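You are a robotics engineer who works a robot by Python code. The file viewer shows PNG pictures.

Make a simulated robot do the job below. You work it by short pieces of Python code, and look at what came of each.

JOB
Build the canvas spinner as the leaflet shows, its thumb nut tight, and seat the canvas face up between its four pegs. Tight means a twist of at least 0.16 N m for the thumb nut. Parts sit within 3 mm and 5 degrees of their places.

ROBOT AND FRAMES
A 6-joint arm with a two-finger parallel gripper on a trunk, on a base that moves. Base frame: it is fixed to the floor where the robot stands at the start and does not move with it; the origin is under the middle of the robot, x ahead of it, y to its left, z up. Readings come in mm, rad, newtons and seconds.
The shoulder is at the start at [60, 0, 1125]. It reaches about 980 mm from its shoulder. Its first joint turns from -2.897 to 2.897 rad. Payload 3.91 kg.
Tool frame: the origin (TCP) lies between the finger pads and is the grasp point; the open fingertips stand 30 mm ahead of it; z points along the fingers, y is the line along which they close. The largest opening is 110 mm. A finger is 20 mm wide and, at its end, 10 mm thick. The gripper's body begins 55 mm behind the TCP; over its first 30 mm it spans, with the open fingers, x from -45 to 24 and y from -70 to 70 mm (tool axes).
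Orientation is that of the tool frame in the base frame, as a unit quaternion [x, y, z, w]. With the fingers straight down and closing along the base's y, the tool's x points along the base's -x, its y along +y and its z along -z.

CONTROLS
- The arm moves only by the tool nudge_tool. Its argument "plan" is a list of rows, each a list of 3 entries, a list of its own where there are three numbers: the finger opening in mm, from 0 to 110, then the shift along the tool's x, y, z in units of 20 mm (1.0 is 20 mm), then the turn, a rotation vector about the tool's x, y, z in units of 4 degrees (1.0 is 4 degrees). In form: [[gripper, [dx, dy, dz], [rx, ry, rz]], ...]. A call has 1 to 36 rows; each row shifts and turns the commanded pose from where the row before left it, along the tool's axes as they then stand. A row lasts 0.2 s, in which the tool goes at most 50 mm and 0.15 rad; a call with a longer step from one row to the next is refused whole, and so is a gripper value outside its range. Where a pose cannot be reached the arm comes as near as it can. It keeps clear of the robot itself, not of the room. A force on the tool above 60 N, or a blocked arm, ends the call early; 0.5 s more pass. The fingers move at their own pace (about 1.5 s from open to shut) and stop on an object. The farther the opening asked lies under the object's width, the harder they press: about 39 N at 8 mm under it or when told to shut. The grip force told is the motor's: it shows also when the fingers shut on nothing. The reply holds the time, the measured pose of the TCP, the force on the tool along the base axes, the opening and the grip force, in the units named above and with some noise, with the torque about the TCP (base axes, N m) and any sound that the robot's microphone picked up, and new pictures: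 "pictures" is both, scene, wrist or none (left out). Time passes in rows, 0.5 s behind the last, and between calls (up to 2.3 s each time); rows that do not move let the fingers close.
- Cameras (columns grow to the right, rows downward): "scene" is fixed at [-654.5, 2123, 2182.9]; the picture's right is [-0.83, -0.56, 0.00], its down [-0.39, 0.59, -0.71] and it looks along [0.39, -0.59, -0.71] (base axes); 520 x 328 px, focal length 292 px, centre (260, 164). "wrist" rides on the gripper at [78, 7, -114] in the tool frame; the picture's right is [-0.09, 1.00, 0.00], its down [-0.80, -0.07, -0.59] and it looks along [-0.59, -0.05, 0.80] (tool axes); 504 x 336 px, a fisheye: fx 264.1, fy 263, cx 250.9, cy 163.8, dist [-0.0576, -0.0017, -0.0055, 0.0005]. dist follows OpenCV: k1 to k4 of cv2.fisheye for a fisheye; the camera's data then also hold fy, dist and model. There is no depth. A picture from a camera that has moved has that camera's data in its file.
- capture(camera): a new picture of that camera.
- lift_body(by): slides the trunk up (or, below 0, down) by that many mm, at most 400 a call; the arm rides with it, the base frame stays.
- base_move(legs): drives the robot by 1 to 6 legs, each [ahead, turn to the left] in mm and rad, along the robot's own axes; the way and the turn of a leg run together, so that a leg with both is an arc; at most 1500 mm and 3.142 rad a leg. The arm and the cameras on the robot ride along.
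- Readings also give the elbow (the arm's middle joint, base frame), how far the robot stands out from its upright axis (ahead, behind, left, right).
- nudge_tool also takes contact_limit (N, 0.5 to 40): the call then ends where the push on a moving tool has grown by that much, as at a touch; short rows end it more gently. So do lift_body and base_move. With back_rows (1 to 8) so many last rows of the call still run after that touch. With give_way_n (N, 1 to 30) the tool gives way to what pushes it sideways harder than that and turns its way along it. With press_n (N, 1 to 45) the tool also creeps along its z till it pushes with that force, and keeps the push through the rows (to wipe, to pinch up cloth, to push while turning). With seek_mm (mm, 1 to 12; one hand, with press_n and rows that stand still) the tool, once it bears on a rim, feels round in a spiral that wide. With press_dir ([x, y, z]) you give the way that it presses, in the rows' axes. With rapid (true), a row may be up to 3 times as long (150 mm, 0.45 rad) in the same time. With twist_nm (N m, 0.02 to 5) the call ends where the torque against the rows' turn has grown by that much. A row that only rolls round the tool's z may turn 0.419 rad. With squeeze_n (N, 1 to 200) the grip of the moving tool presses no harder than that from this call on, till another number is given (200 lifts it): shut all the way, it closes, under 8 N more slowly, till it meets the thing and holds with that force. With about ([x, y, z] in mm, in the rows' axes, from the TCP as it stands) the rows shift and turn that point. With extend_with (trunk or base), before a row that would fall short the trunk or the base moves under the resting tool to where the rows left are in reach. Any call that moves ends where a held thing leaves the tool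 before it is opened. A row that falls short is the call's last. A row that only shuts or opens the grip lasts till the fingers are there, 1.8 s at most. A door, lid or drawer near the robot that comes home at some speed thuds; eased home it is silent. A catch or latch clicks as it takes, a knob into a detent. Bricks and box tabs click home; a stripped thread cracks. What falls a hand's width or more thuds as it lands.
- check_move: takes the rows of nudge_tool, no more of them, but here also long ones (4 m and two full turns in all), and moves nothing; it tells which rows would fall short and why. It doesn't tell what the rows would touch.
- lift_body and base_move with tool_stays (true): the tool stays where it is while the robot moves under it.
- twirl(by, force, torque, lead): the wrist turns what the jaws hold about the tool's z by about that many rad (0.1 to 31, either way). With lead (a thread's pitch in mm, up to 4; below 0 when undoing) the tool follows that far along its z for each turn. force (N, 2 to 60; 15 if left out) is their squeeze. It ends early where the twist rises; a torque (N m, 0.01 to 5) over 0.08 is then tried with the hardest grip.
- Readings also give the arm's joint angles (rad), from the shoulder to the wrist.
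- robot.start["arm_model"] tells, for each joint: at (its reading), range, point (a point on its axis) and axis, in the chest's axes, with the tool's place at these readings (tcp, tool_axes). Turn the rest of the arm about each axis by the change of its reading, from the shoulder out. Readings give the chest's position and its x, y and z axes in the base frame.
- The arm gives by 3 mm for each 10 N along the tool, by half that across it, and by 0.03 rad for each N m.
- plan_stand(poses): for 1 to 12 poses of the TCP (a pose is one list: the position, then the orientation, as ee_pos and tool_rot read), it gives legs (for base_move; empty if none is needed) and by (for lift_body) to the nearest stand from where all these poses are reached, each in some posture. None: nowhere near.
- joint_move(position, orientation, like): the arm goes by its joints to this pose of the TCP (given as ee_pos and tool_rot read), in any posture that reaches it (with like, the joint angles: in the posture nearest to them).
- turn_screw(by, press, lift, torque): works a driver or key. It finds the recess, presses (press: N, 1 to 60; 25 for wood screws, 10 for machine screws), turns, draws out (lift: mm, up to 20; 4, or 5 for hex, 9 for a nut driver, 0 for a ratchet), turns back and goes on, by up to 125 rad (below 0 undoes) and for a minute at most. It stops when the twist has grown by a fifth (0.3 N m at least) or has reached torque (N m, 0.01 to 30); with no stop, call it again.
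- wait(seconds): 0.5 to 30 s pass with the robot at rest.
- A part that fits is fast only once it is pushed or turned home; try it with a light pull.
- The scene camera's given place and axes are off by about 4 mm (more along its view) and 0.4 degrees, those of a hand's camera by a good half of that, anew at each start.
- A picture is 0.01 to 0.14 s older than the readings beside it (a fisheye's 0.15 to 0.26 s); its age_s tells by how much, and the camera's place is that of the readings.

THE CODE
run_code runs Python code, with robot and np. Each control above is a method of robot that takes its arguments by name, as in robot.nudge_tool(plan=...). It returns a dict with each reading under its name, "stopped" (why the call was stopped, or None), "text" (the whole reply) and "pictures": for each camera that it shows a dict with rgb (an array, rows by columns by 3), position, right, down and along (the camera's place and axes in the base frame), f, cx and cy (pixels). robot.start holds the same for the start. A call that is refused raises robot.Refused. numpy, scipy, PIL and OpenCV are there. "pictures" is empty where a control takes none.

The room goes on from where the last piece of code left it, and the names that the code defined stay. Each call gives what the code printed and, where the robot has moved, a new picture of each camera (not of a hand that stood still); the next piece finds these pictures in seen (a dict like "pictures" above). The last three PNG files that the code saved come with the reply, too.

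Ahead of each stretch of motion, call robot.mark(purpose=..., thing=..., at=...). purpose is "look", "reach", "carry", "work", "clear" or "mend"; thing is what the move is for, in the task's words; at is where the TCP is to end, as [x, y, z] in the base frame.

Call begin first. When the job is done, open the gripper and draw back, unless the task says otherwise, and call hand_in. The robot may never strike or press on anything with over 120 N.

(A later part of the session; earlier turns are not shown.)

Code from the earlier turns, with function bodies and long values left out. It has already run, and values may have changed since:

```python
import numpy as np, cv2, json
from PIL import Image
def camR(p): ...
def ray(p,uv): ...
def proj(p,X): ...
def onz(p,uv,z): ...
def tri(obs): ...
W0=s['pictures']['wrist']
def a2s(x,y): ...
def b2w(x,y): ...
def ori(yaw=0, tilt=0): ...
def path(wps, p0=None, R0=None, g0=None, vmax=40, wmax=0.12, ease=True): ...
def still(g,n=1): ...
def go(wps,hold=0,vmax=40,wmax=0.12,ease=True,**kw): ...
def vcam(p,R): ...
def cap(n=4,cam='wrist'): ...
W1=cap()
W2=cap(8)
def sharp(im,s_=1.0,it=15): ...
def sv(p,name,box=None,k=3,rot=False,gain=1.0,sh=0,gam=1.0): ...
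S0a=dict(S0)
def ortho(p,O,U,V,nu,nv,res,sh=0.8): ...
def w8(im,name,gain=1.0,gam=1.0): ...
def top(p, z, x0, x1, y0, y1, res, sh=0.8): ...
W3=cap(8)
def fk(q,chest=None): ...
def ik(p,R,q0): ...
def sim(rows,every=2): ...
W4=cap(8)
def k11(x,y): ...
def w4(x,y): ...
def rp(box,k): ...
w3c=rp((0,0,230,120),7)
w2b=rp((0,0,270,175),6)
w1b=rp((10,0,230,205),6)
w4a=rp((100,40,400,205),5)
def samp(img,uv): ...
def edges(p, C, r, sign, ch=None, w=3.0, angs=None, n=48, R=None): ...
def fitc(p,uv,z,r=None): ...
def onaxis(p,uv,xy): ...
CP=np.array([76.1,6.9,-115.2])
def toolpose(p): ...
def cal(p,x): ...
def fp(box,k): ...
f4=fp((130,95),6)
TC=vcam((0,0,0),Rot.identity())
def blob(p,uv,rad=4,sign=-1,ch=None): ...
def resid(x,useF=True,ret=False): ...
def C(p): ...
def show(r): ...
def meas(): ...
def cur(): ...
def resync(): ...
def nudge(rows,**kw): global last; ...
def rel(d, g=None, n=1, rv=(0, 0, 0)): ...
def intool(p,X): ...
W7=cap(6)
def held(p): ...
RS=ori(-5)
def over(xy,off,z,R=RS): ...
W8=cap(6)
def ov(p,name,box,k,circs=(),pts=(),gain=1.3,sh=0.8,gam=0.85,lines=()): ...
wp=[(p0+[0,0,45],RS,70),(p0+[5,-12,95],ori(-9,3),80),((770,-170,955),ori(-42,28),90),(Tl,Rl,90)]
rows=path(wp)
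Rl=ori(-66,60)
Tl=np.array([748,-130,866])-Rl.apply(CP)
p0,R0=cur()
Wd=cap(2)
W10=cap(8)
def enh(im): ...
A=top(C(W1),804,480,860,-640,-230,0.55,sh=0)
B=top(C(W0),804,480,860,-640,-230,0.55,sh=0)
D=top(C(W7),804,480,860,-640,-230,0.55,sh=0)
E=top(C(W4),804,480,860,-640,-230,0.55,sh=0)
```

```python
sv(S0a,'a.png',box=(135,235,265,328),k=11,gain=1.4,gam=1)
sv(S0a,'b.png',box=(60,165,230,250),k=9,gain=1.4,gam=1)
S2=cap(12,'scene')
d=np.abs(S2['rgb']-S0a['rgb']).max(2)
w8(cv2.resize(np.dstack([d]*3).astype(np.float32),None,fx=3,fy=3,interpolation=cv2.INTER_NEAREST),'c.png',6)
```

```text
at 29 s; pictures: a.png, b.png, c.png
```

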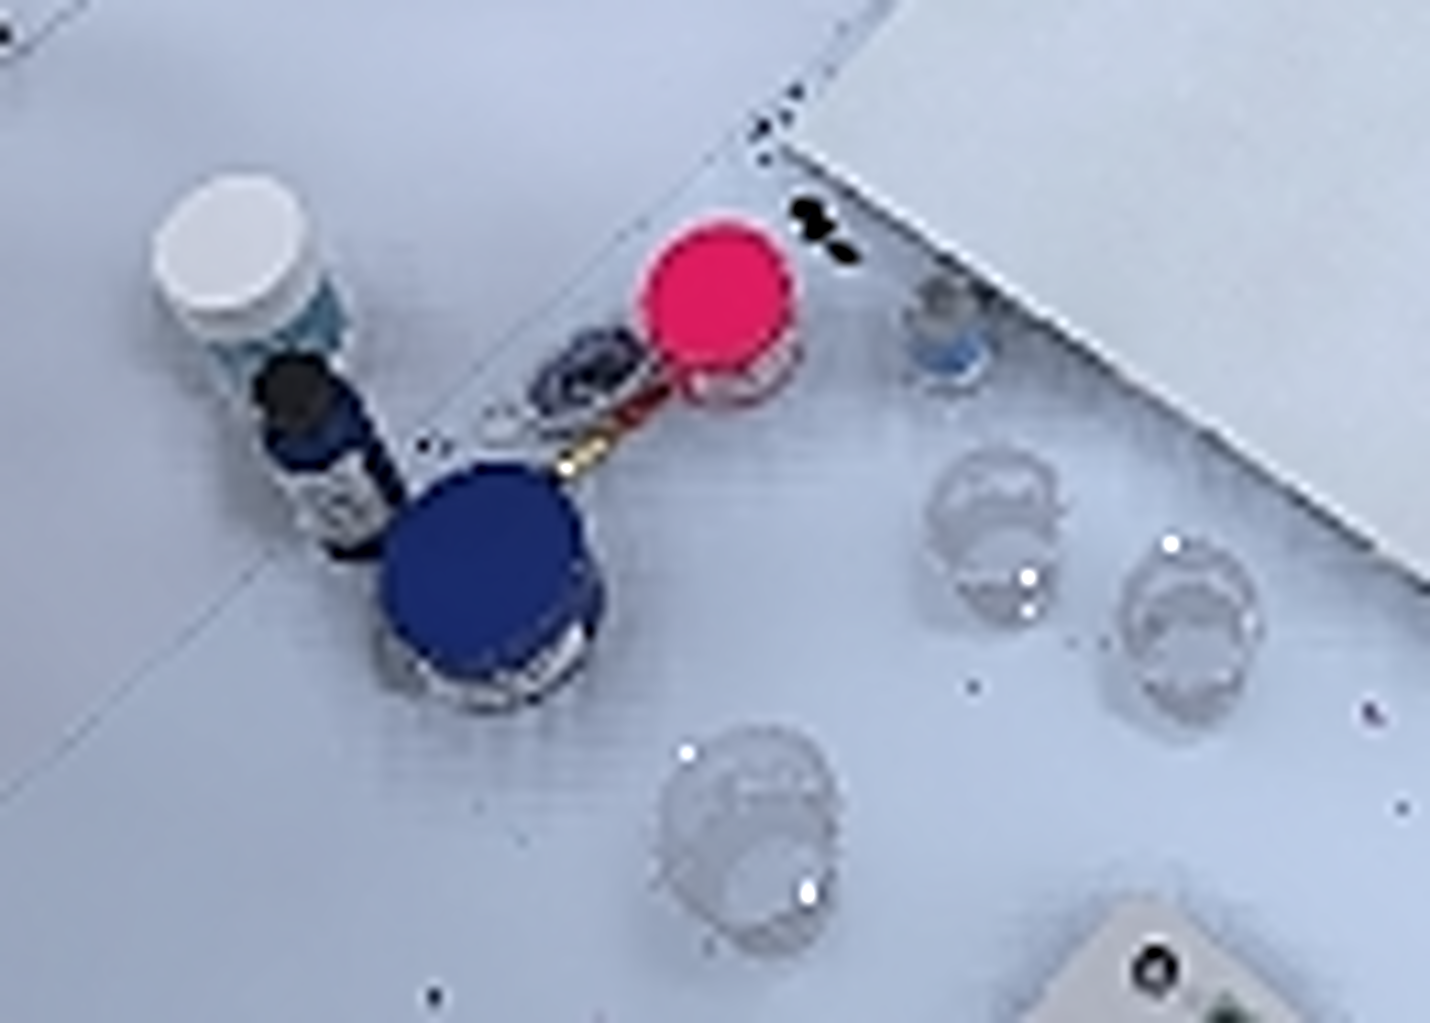

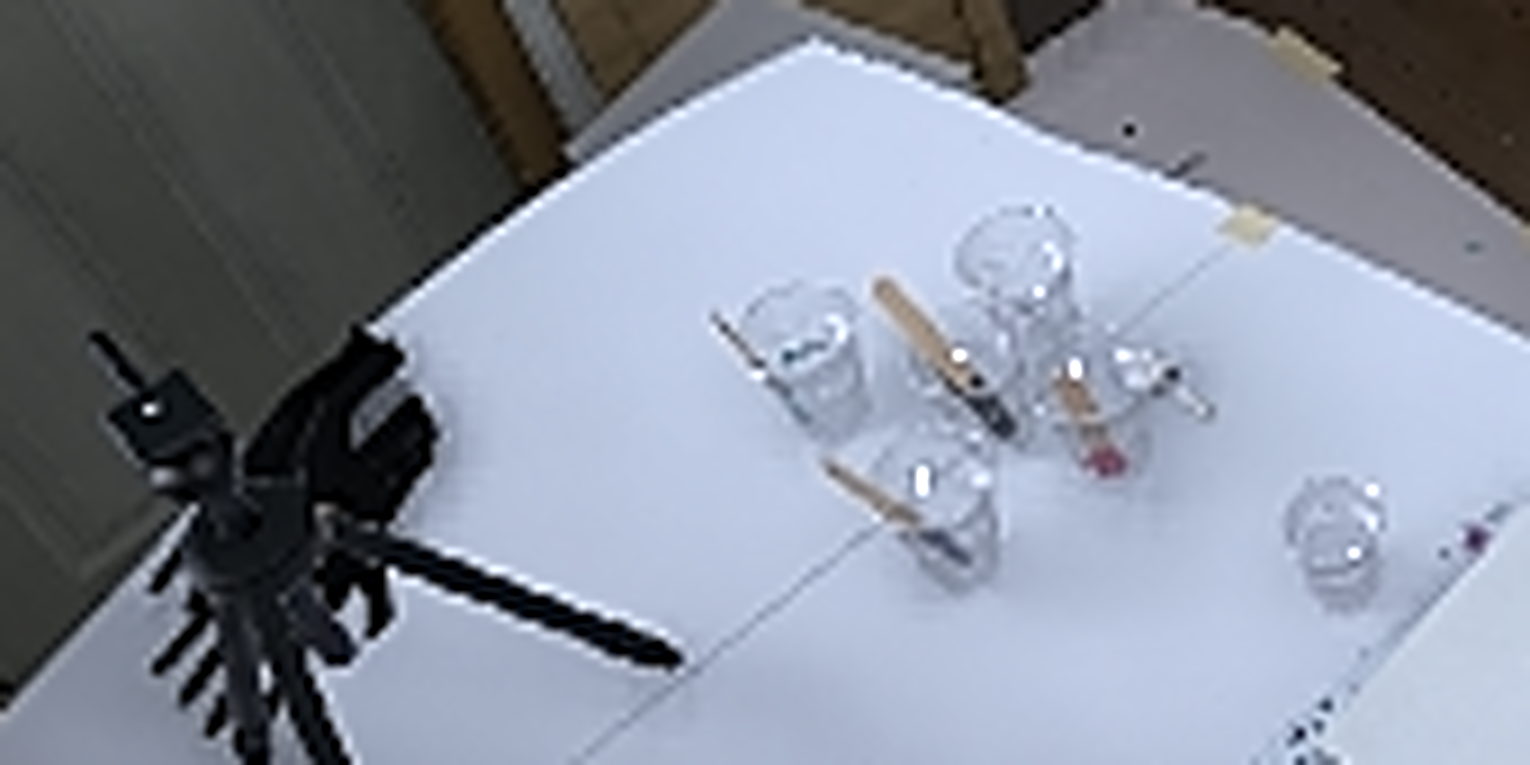

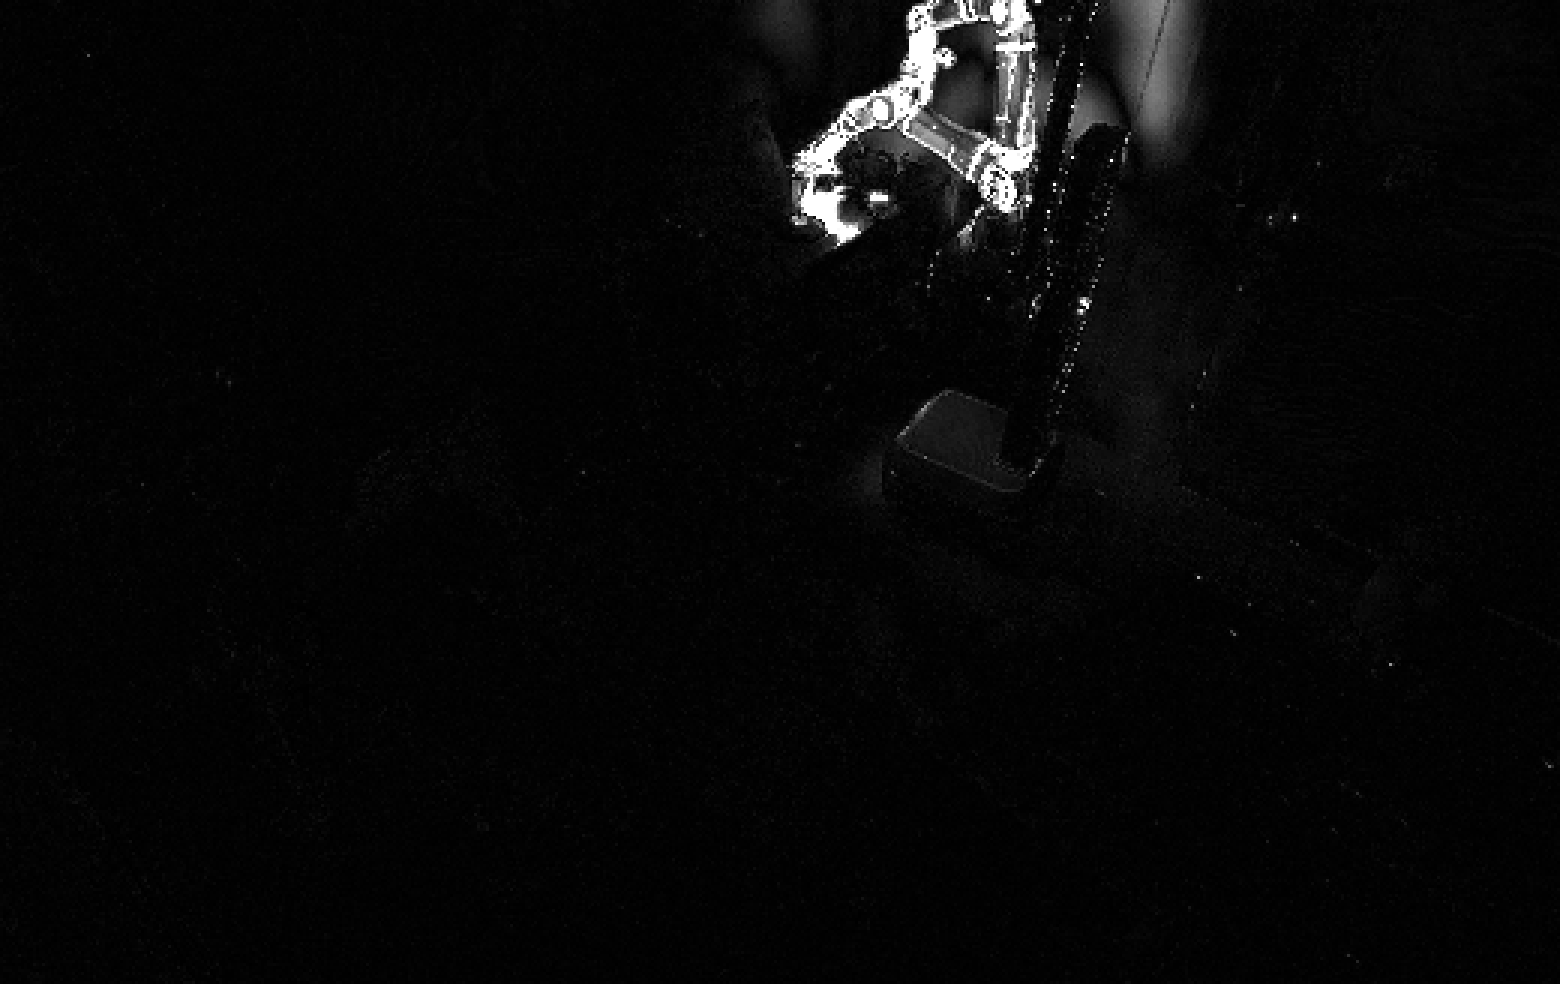

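```python
w10a=rp((130,30,400,200),6); w10c=rp((0,60,160,180),10); w7c=rp((0,130,140,270),9); w8b=rp((0,20,140,290),5)
def T3(*o): 
    X,e=tri([(C(p),uv) for p,uv in o]); return X.round(1).tolist(),e
print('canvas FL top',T3((W3,w3c(975,676)),(W2,w2b(1428,776)),(W10,w10a(1115,482)),(W7,w7c(485,635))))
print('canvas FL bot',T3((W3,w3c(955,722)),(W10,w10a(1115,582)),(W7,w7c(450,688))))
print('canvas FR top',T3((W3,w3c(1480,322)),(W1,w1b(893,388)),(W10,w10a(1365,400)),(W7,w7c(1070,657))))
print('canvas BL top',T3((W3,w3c(508,232)),(W2,w2b(1072,513)),(W1,w1b(258,74)),(W10,w10a(225,497))))
print('canvas BR top',T3((W3,w3c(1033,68)),(W2,w2b(1370,390)),(W7,w7c(665,88))))
print('rail1 end',T3((W3,w3c(775,618)),(W10,w10a(808,602))),'rail2 end',T3((W3,w3c(575,412)),(W10,w10a(412,590))))
print('bar2 holes',T3((W3,w3c(1550,412)),(W1,w1b(943,484)),(W7,w7c(1122,827))),T3((W1,w1b(998,594)),(W7,w7c(1212,1020))))
print('bar1 holes',T3((W1,b2w(488,253)),(W7,w7c(476,1070)),(W10,w10c(250,903))),T3((W1,b2w(460,177)),(W0,b2w(638,463)),(W10,w10c(912,815))),T3((W1,w1b(318,503)),(W7,w7c(277,668)),(W10,w10a(955,688))))
print('bar1 mid',T3((W1,w1b(427,785)),(W7,w7c(528,1192)),(W10,w10c(540,866))))
print('hub',T3((W0,b2w(562,499)),(W1,b2w(385,251)),(W7,w7c(775,1122)),(W10,w10c(453,735))))
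print('board BL',T3((W3,w3c(232,408)),(W1,w1b(70,156)),(W10,w4(297,772))))
print('peg1 tip',T3((W10,w10c(1293,125)),(W1,w1b(628,948))), 'rack corner',T3((W10,w10c(1262,972)),(W10,w10c(1262,972)),(W1,w1b(460,990))))
A=top(C(W3),804,760,1100,-700,-220,0.5); B=top(C(W2),804,760,1100,-700,-220,0.5)
w8(np.vstack([A,B]),'a.png',1.2,0.9)
```

```text
canvas FL top ([800.6, -350.1, 847.5], [0.34, 1.13, 1.13, 1.46])
canvas FL bot ([800.9, -351.2, 833.1], [0.65, 1.15, 1.09])
canvas FR top ([777.8, -547.7, 848.1], [0.31, 0.54, 0.63, 1.45])
canvas BL top ([996.3, -373.2, 848.4], [0.91, 0.54, 0.81, 1.62])
canvas BR top ([984.5, -586.1, 840.5], [0.74, 0.1, 0.7])
rail1 end ([848.1, -343.5, 833.9], [0.83, 1.45]) rail2 end ([932.3, -352.9, 834.1], [1.09, 1.67])
bar2 holes ([746.6, -572.0, 820.9], [0.37, 0.16, 0.57]) ([694.0, -563.0, 821.8], [0.46, 0.53])
bar1 holes ([734.7, -317.7, 823.3], [0.1, 0.85, 1.36]) ([682.8, -314.7, 823.2], [0.3, 0.43, 0.9]) ([816.6, -323.8, 823.7], [0.19, 0.8, 1.28])
bar1 mid ([712.7, -316.2, 823.5], [0.25, 1.07, 1.4])
hub ([710.0, -380.6, 823.2], [0.39, 0.34, 0.51, 1.05])
board BL ([1011.6, -304.6, 807.4], [0.52, 0.47, 0.55])
peg1 tip ([634.6, -328.5, 868.7], [1.25, 0.81]) rack corner ([652.6, -307.4, 807.6], [0.4, 0.4, 0.44])
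at 29 s; pictures: a.png
```

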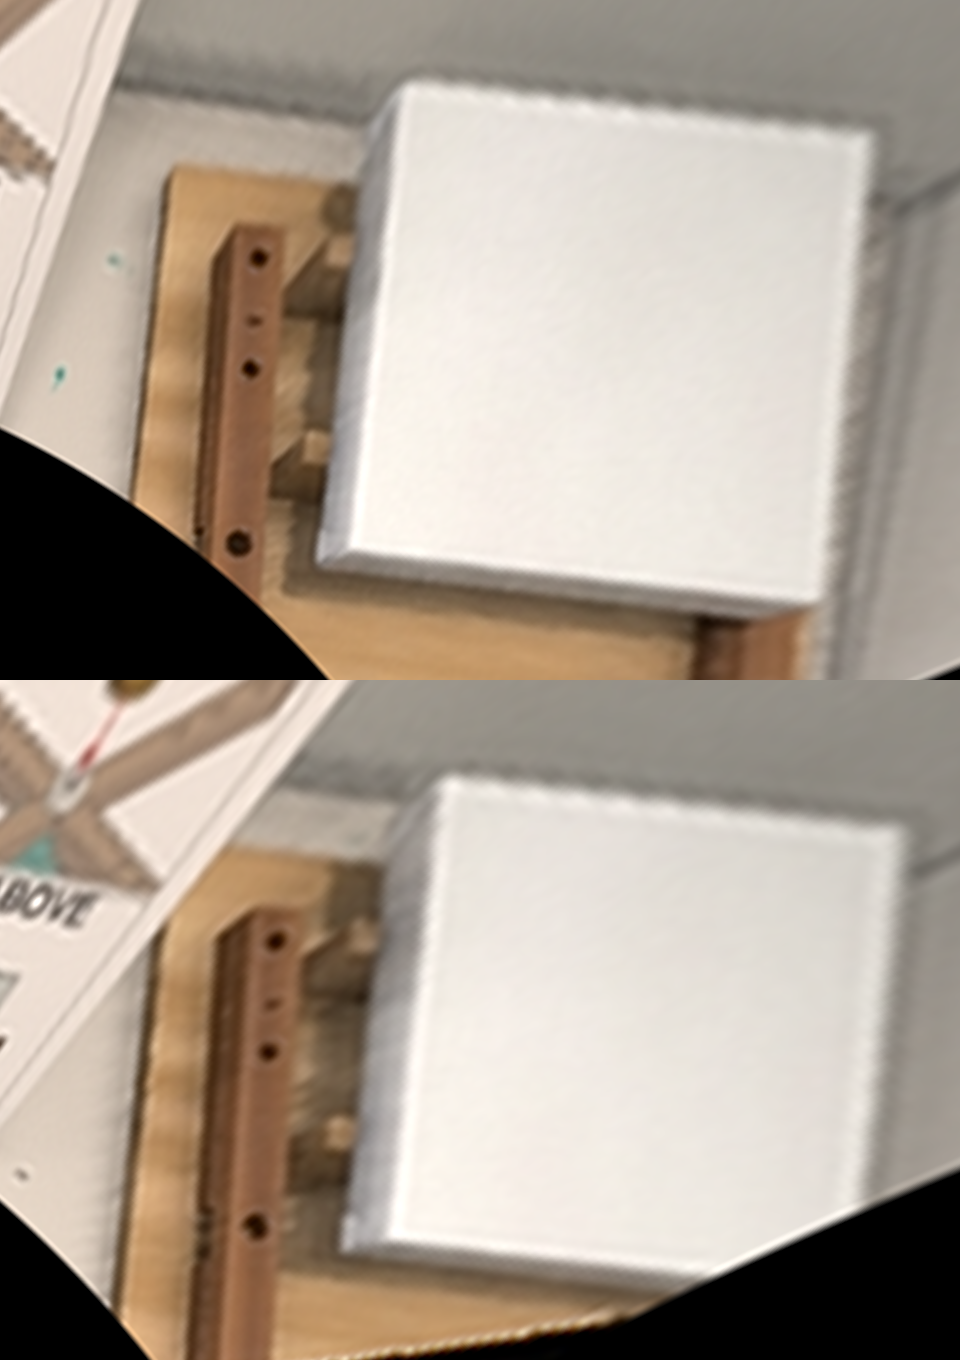

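```python
A=top(C(W7),815,530,640,-400,-240,0.2); B=top(C(W8),815,530,640,-400,-240,0.2)
w8(np.hstack([A,B]),'a.png',1.4,0.9)
# leaflet plane from W1,W2,W3
LBR=np.array(T3((W1,b2w(727,355)),(W10,w4(352,962)))[0]); print(LBR)
w2a=rp((90,0,430,205),5); w3a=rp((40,0,440,205),4)
P1=T3((W2,w2b(843,390)),(W3,w3a(789,363)));P2=T3((W2,w2a(618,367)),(W3,w3a(82,245)));P3=T3((W2,w2b(734,1035)),(W3,w3a(690,815)));P4=T3((W2,w2b(712,558)),(W3,w3a(665,487)),(W10,w4(14,360)))
print(P1,P2,P4)
n=np.array([-0.84,0.17,0.51]); U=np.array([-0.2,-0.98,0]); U/=np.linalg.norm(U); V=np.cross(n,U); V/=np.linalg.norm(V); V*=-np.sign(V[2])
O=np.array(P4[0])-U*380-V*150
w8(ortho(C(W2),O,U,V,1500,900,0.3,0.9),'b.png',1.1)
w8(ortho(C(W3),O,U,V,1500,900,0.3,0.9),'c.png',1.1)
```

```text
[ 856.9 -205.7  805.5]
([950.3, -207.5, 953.1], [0.28, 0.34]) ([1021.4, 26.8, 1001.2], [0.44, 0.41]) ([938.1, -163.2, 925.8], [0.55, 0.81, 0.57])
at 29 s; pictures: a.png, b.png, c.png
```

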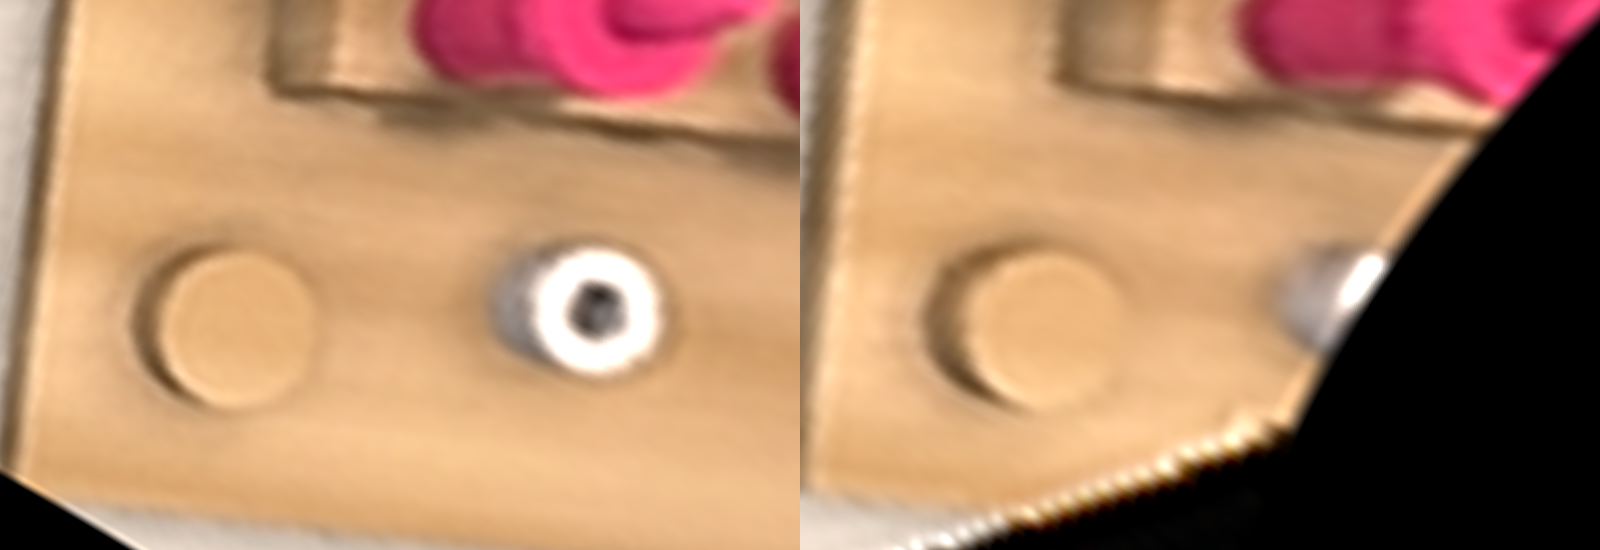

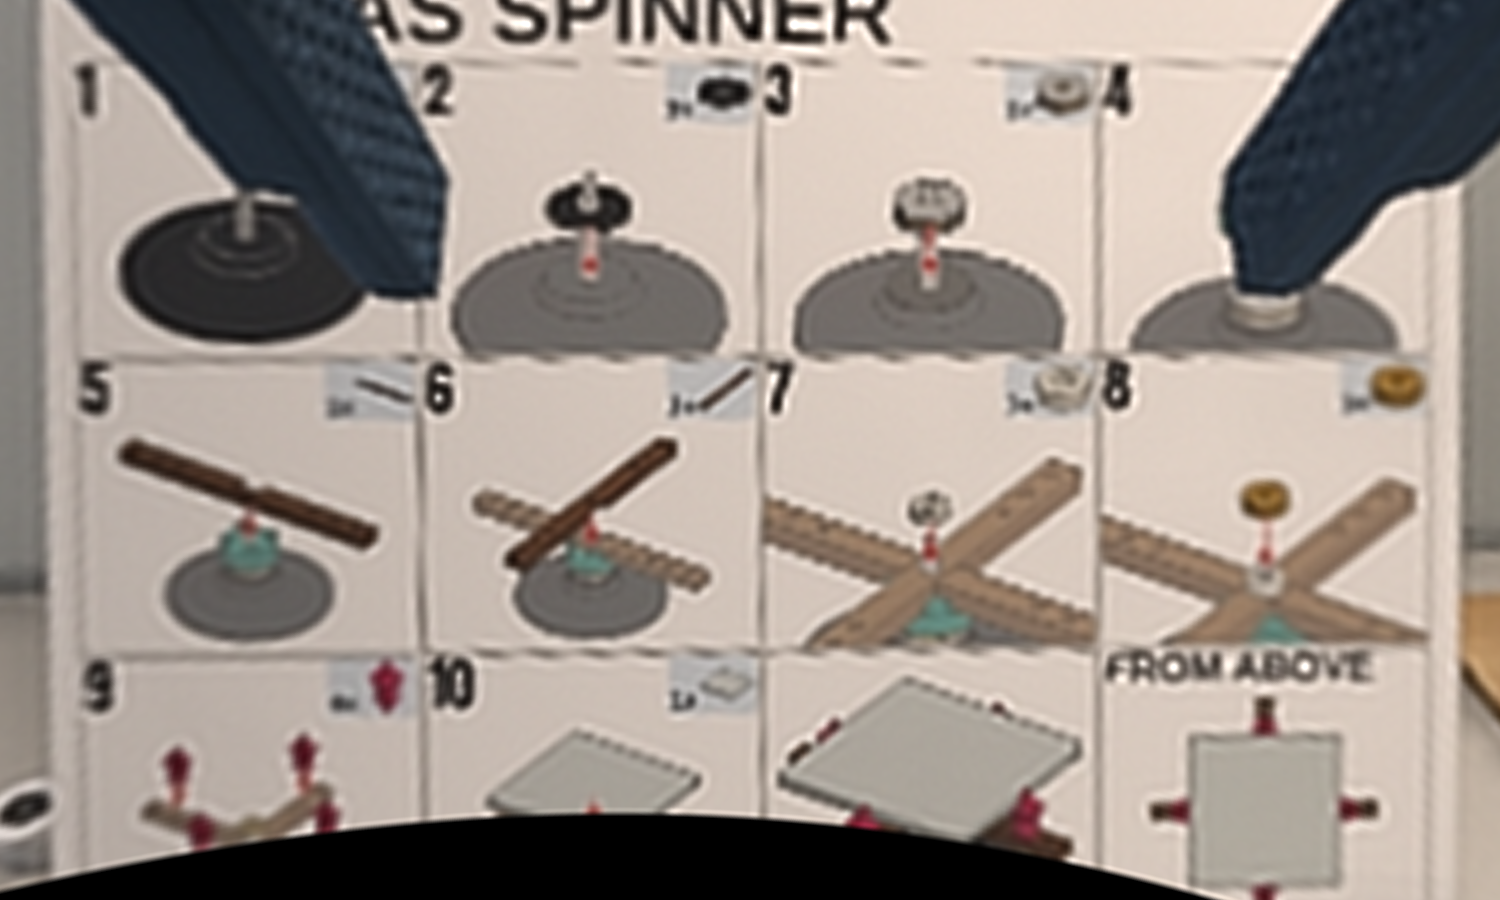

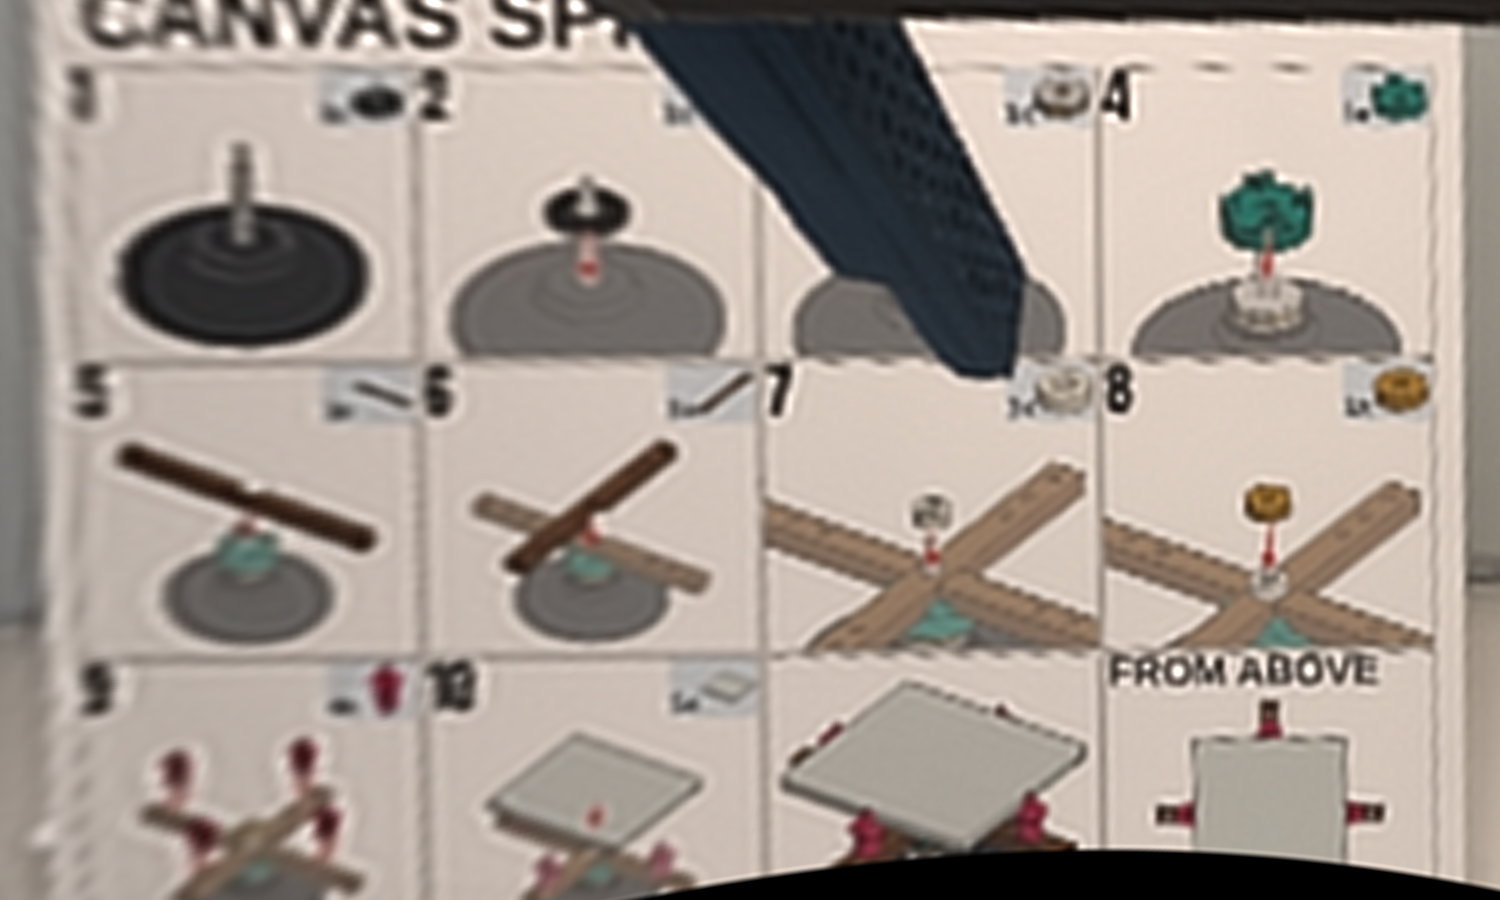

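```python
ax=np.array([-0.115,-0.993,0]); c0=np.array([897,-361,0])
cs=[]
for d in (50,100,150):
    for z in (807,820): cs.append((c0+ax*d+[0,0,z],22))
ov(C(W10),'a.png',(230,70,370,135),11,circs=cs,gain=1.8,gam=0.8)
im=Image.open('a.png').rotate(180); im.save('a.png')
sv(W10,'b.png',box=(230,70,370,135),k=11,rot=True,gain=2.2,sh=0.8,gam=0.8)
```

```text
at 29 s; pictures: a.png, b.png
```

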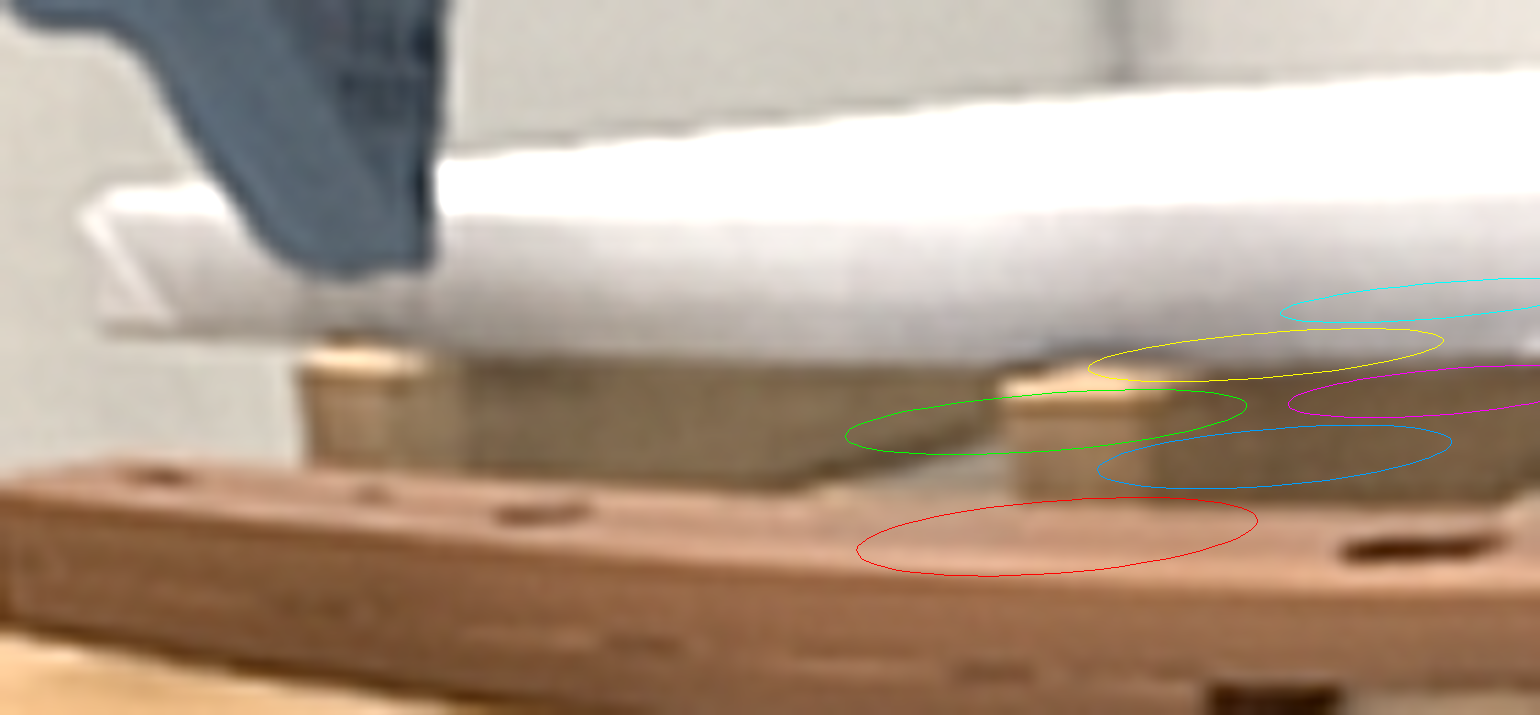

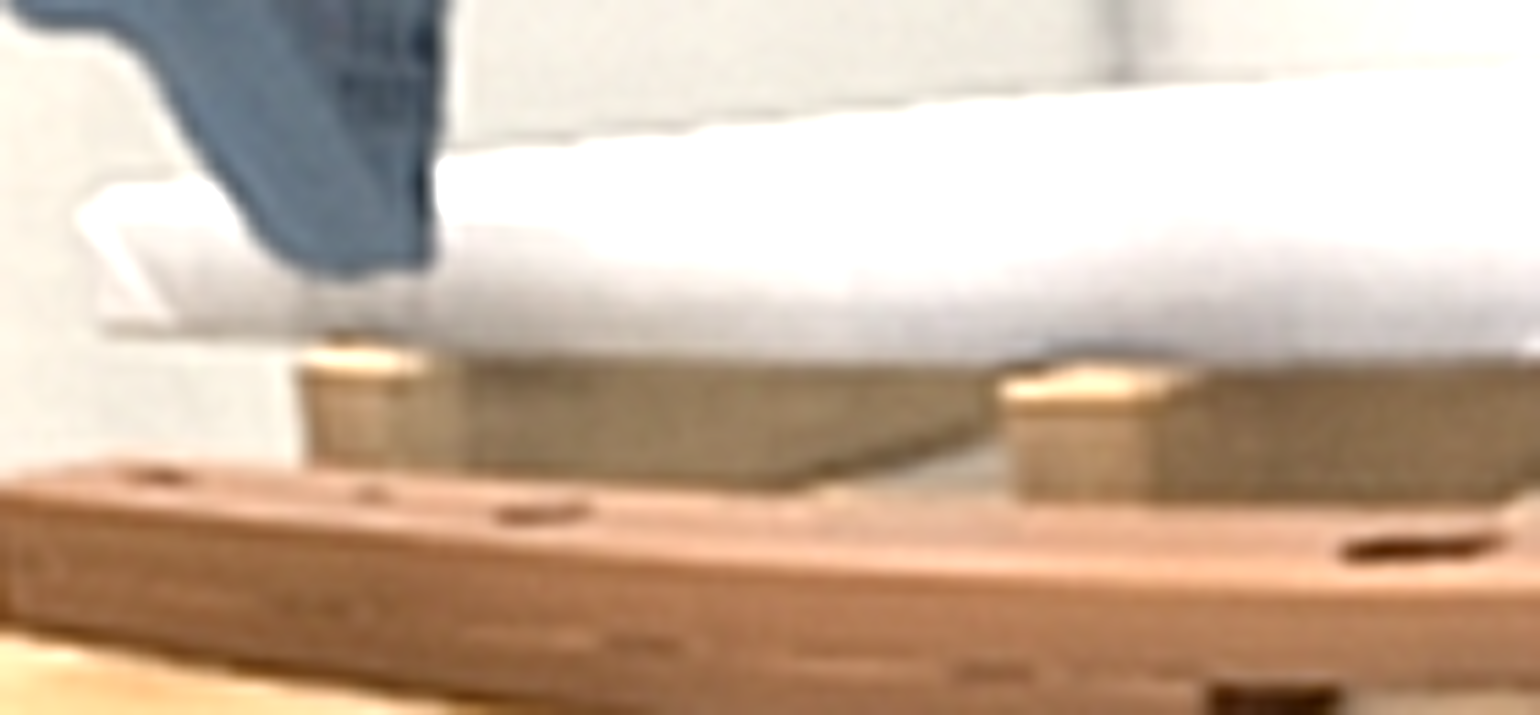

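```python
Lp=np.array([LBR,P1[0],P2[0],P4[0]]); c=Lp.mean(0); nL=np.linalg.svd(Lp-c)[2][2]; nL*=-np.sign(nL[0]); print(nL,(Lp-c)@nL)
def body(g=60):
    B=[(x,y,z) for x in (-45,24) for y in (-75,75) for z in (-55,-120)]
    B+=[(x,y*(g/2+e),z) for x in (-10,10) for y in (-1,1) for e,z in ((10,30),(22,0),(25,-55))]
    B+=[(78+x,7+y,-114+z) for x in (-25,25) for y in (-25,25) for z in (-30,15)]
    B+=[(x,y,z) for x in (-50,50) for y in (-50,50) for z in (-160,-250)]
    return np.array(B,float)
for cam,R in [((805,-135,864),ori(-72,62)),((805,-135,864),ori(-85,62)),((815,-170,860),ori(-85,62))]:
    T=np.array(cam)-R.apply(CP); B=T+R.apply(body(80)); d=(B-c)@nL
    i=np.argsort(d)[:3]; print(T,d[i],B[i].round(0).tolist(),B[:,2].min())
```

```text
[-0.84  0.15  0.53] [-0.38 -0.84 -0.28  1.5 ]
[ 840.91 -267.85  877.11] [-16.67 -11.09  -7.66] [[895.0, -273.0, 854.0], [898.0, -282.0, 872.0], [898.0, -244.0, 868.0]] 832.6432704349635
[ 810.11 -272.52  877.11] [ 8.77 12.2  16.03] [[862.0, -290.0, 854.0], [871.0, -262.0, 868.0], [863.0, -299.0, 872.0]] 832.6432704349635
[ 820.11 -307.52  873.11] [-6.87 -3.45  0.38] [[872.0, -325.0, 850.0], [881.0, -297.0, 864.0], [873.0, -334.0, 868.0]] 828.6432704349635
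at 29 s; pictures: none, as the robot has not moved
```

```python
R=ori(-85,62); T=np.array([806,-135,862])-R.apply(CP)
robot.mark(purpose='look',thing='bearing (leaflet step 3)',at=[float(x) for x in T])
r=go([(T,R,100)],hold=1,wmax=0.08,pictures='wrist')
W11=cap(8)
ov(C(W11),'a.png',(250,60,390,135),11,circs=cs,gain=1.8,gam=0.8)
im=Image.open('a.png').rotate(180); im.save('a.png')
sv(W11,'b.png',k=3,rot=True,gain=1.3,sh=0.8,gam=0.75)
```

```text
{'stopped': None, 't': 31.2, 'ee_pos': [809.5, -273.2, 875.5], 'contact_force': [0.1, -0.1, 1.0], 'wrist_torque': [0.05, -0.02, 0.03], 'width': 100.0, 'grasp_force': 0.1, 'joint angles': [0.126, 1.463, 0.0, 0.654, -1.234, 1.152, 1.997]}
  meas [ 809.46 -273.1   874.8 ] meas-cmd [-1.64 -0.58 -0.31] [-0.   -0.31  0.17]
at 31 s; pictures: scene, wrist, a.png, b.png
```

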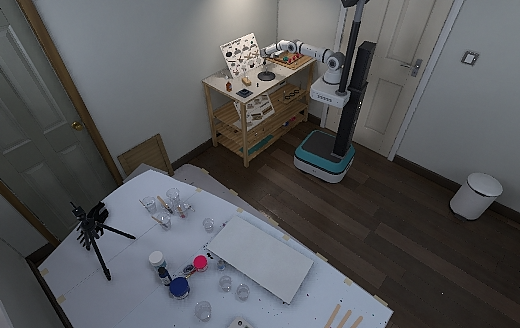

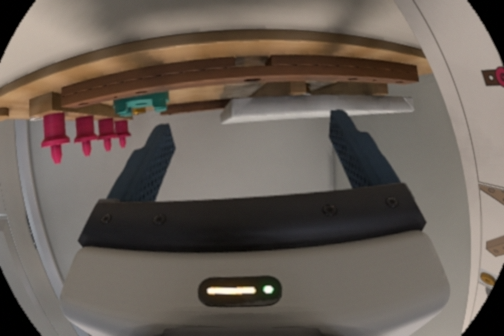

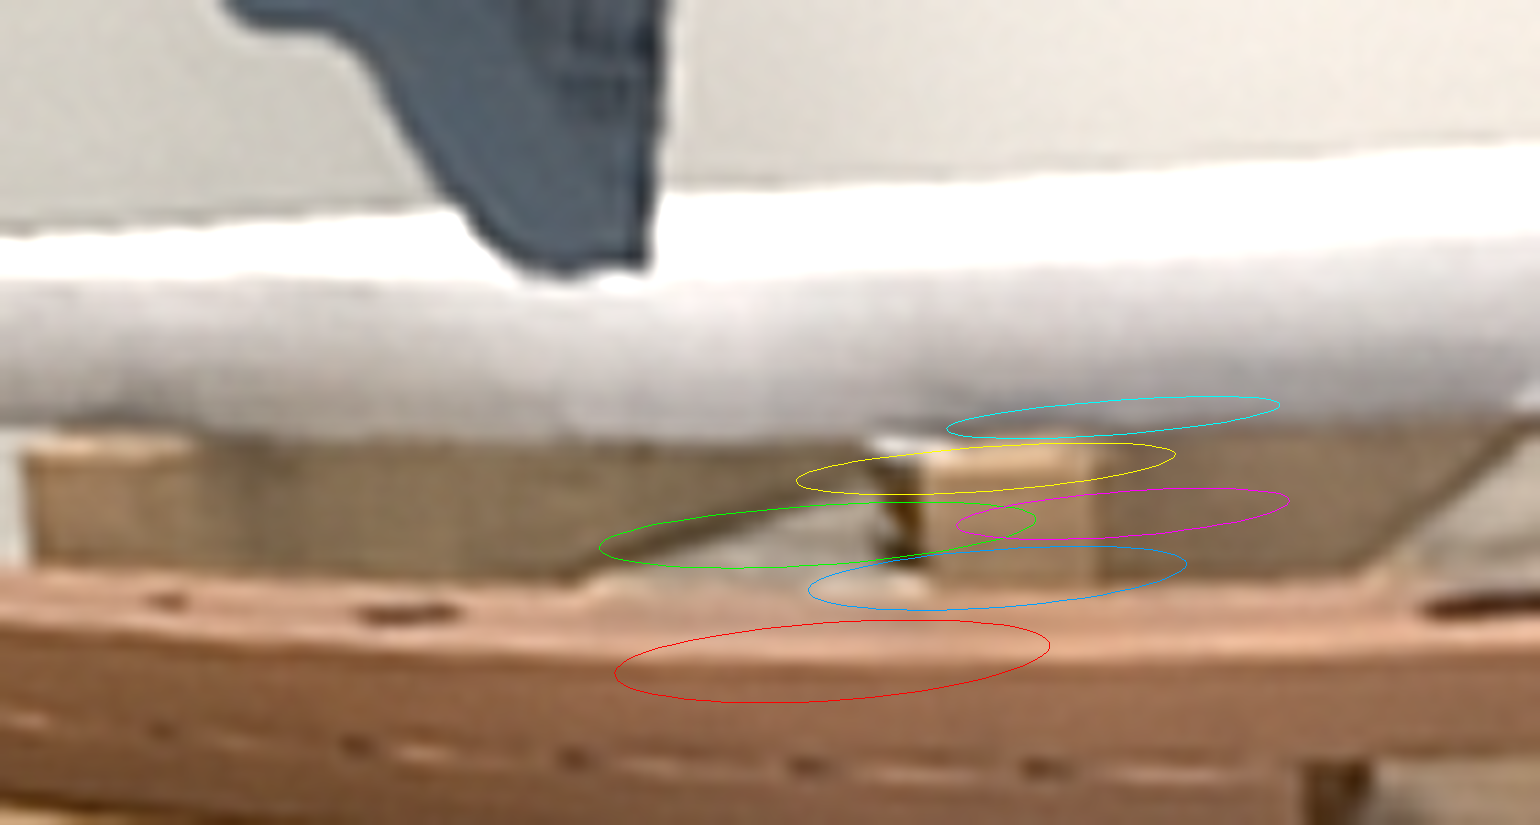

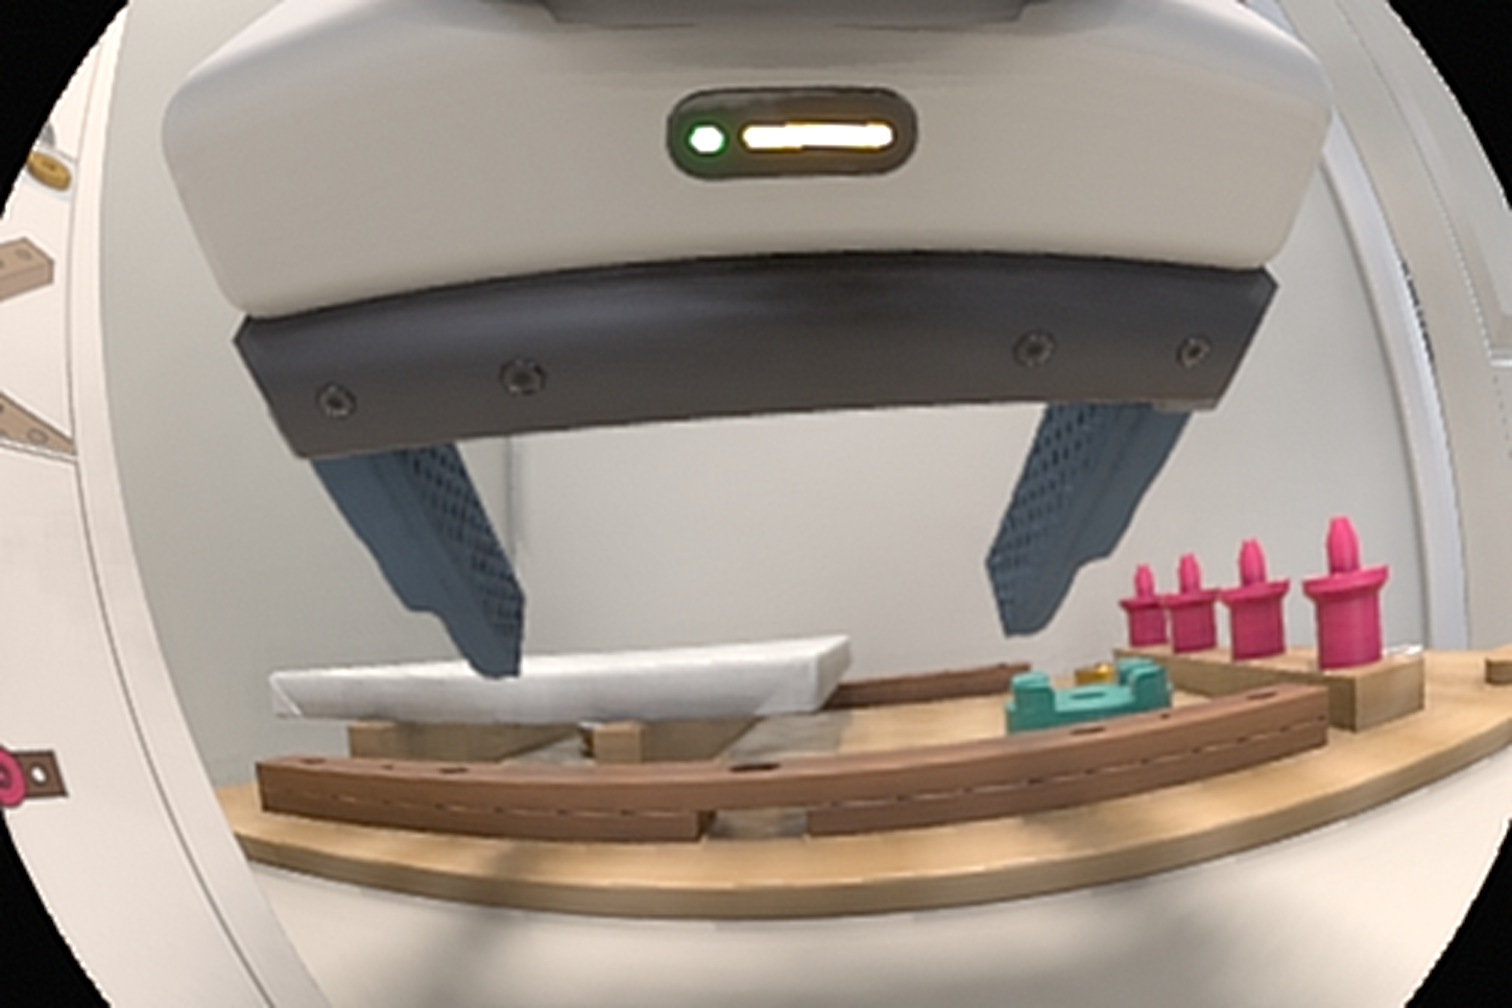

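```python
TCc=C(TC)
def onplane(p,uv,n,d):
    r_=ray(p,uv)[0]; n=np.array(n,float); t=(d-n@p['position'])/(n@r_); return p['position']+t*r_
# finger outline (opening 100.2) from W4 picture
for uv in [(1210,95),(1275,95),(1310,125),(1370,220),(1428,230),(1520,380),(1615,515)]: print(onplane(TCc,f4(*uv),(1,0,0),9.4)-[0,50.1,0])
print('body corners',[onplane(TCc,b2w(*uv),(0,0,1),-55).round(1).tolist() for uv in [(1222,548),(280,600)]])
print('body corners',[onplane(TCc,w4(*uv),(0,0,1),-55).round(1).tolist() for uv in [(298,455),(1217,405)]],[onplane(TCc,w4(*uv),(1,0,0),24).round(1).tolist() for uv in [(238,340),(1277,285),(165,130),(1335,90)]])
w11a=rp((250,60,390,135),11)
print('ring tangent',onz(C(W11),w11a(872,560),807),onz(C(W11),w11a(868,445),820))
print('canvas FL top',T3((W10,w10a(1115,482)),(W7,w7c(485,635)),(W11,w4(818,655)),(W8,w8b(470,415))))
print('canvas FL bot',T3((W10,w10a(1115,582)),(W7,w7c(450,688)),(W11,w4(818,712)),(W8,w8b(460,442))))
print('canvas FR top',T3((W1,w1b(893,388)),(W10,w10a(1365,400)),(W7,w7c(1070,657)),(W11,w4(848,636))))
print('canvas BL top',T3((W3,w3c(508,232)),(W1,w1b(258,74)),(W10,w10a(225,497)),(W11,w4(270,677))))
print('rail1 back/front',T3((W11,w11a(928,462)),(W10,w10a(725,605))),T3((W11,w11a(1095,462)),(W10,w10a(808,602))))
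print('rail2 back/front',T3((W11,w11a(22,455)),(W10,w10a(345,592))),T3((W11,w11a(160,455)),(W10,w10a(385,592))))
print('riser',onz(C(W7),proj(C(W7),(640-325*.2,-240-238*.2,815)),813.5),onz(C(W8),proj(C(W8),(640-325*.2,-240-245*.2,815)),813.5))
print('table FR',onz(C(W4),w4(1440,555),800),'FL',onz(C(W0),b2w(1437,348),800),[onz(C(W4),w4(*u),800).round(0).tolist() for u in [(300,897),(600,862),(1000,745)]])
print('board FL',onz(C(W4),w4a(567,600),807),onz(C(W8),w8b(545,1335),807))
ov(C(W11),'a.png',(130,40,420,140),5,lines=[[(800.6,-350.1,848),(777.8,-547.7,848),(976,-571,848),(998,-373,848),(800.6,-350.1,848),(800.6,-350.1,833),(998,-373,833)]],gain=1.5)
Image.open('a.png').rotate(180).save('a.png')
```

```text
[ 9.4   0.81 27.96]
[ 9.4   7.76 27.39]
[ 9.4   9.24 20.2 ]
[9.4  8.69 1.  ]
[ 9.4  13.66 -1.23]
[  9.4   12.77 -24.3 ]
[  9.4   13.67 -40.84]
body corners [[21.1, 57.1, -55.0], [23.1, -56.0, -55.0]]
body corners [[20.6, 55.9, -55.0], [22.8, -53.7, -55.0]] [[24.0, 52.5, -75.6], [24.0, -52.3, -75.5], [24.0, 50.7, -99.5], [24.0, -49.8, -100.3]]
ring tangent [ 904.83 -475.95  807.  ] [ 907.48 -488.82  820.  ]
canvas FL top ([798.5, -347.1, 848.6], [1.24, 1.0, 2.34, 1.05])
canvas FL bot ([799.9, -350.9, 833.5], [1.92, 0.88, 1.4, 1.21])
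canvas FR top ([777.3, -546.8, 848.9], [0.57, 0.68, 1.47, 0.62])
canvas BL top ([995.5, -372.8, 849.3], [1.08, 0.77, 1.4, 0.68])
rail1 back/front ([861.0, -343.7, 833.9], [0.96, 0.85]) ([849.5, -349.4, 833.1], [0.52, 0.46])
rail2 back/front ([949.7, -356.1, 833.4], [0.93, 0.79]) ([923.9, -337.9, 836.0], [0.69, 0.58])
riser [ 574.78 -288.87  813.5 ] [ 574.67 -290.93  813.5 ]
table FR [ 462.24 -594.31  800.  ] FL [618.79 461.64 800.  ] [[528.0, -139.0, 800.0], [516.0, -228.0, 800.0], [504.0, -340.0, 800.0]]
board FL [ 538.61 -251.53  807.  ] [ 539.53 -245.67  807.  ]
at 31 s; pictures: a.png
```

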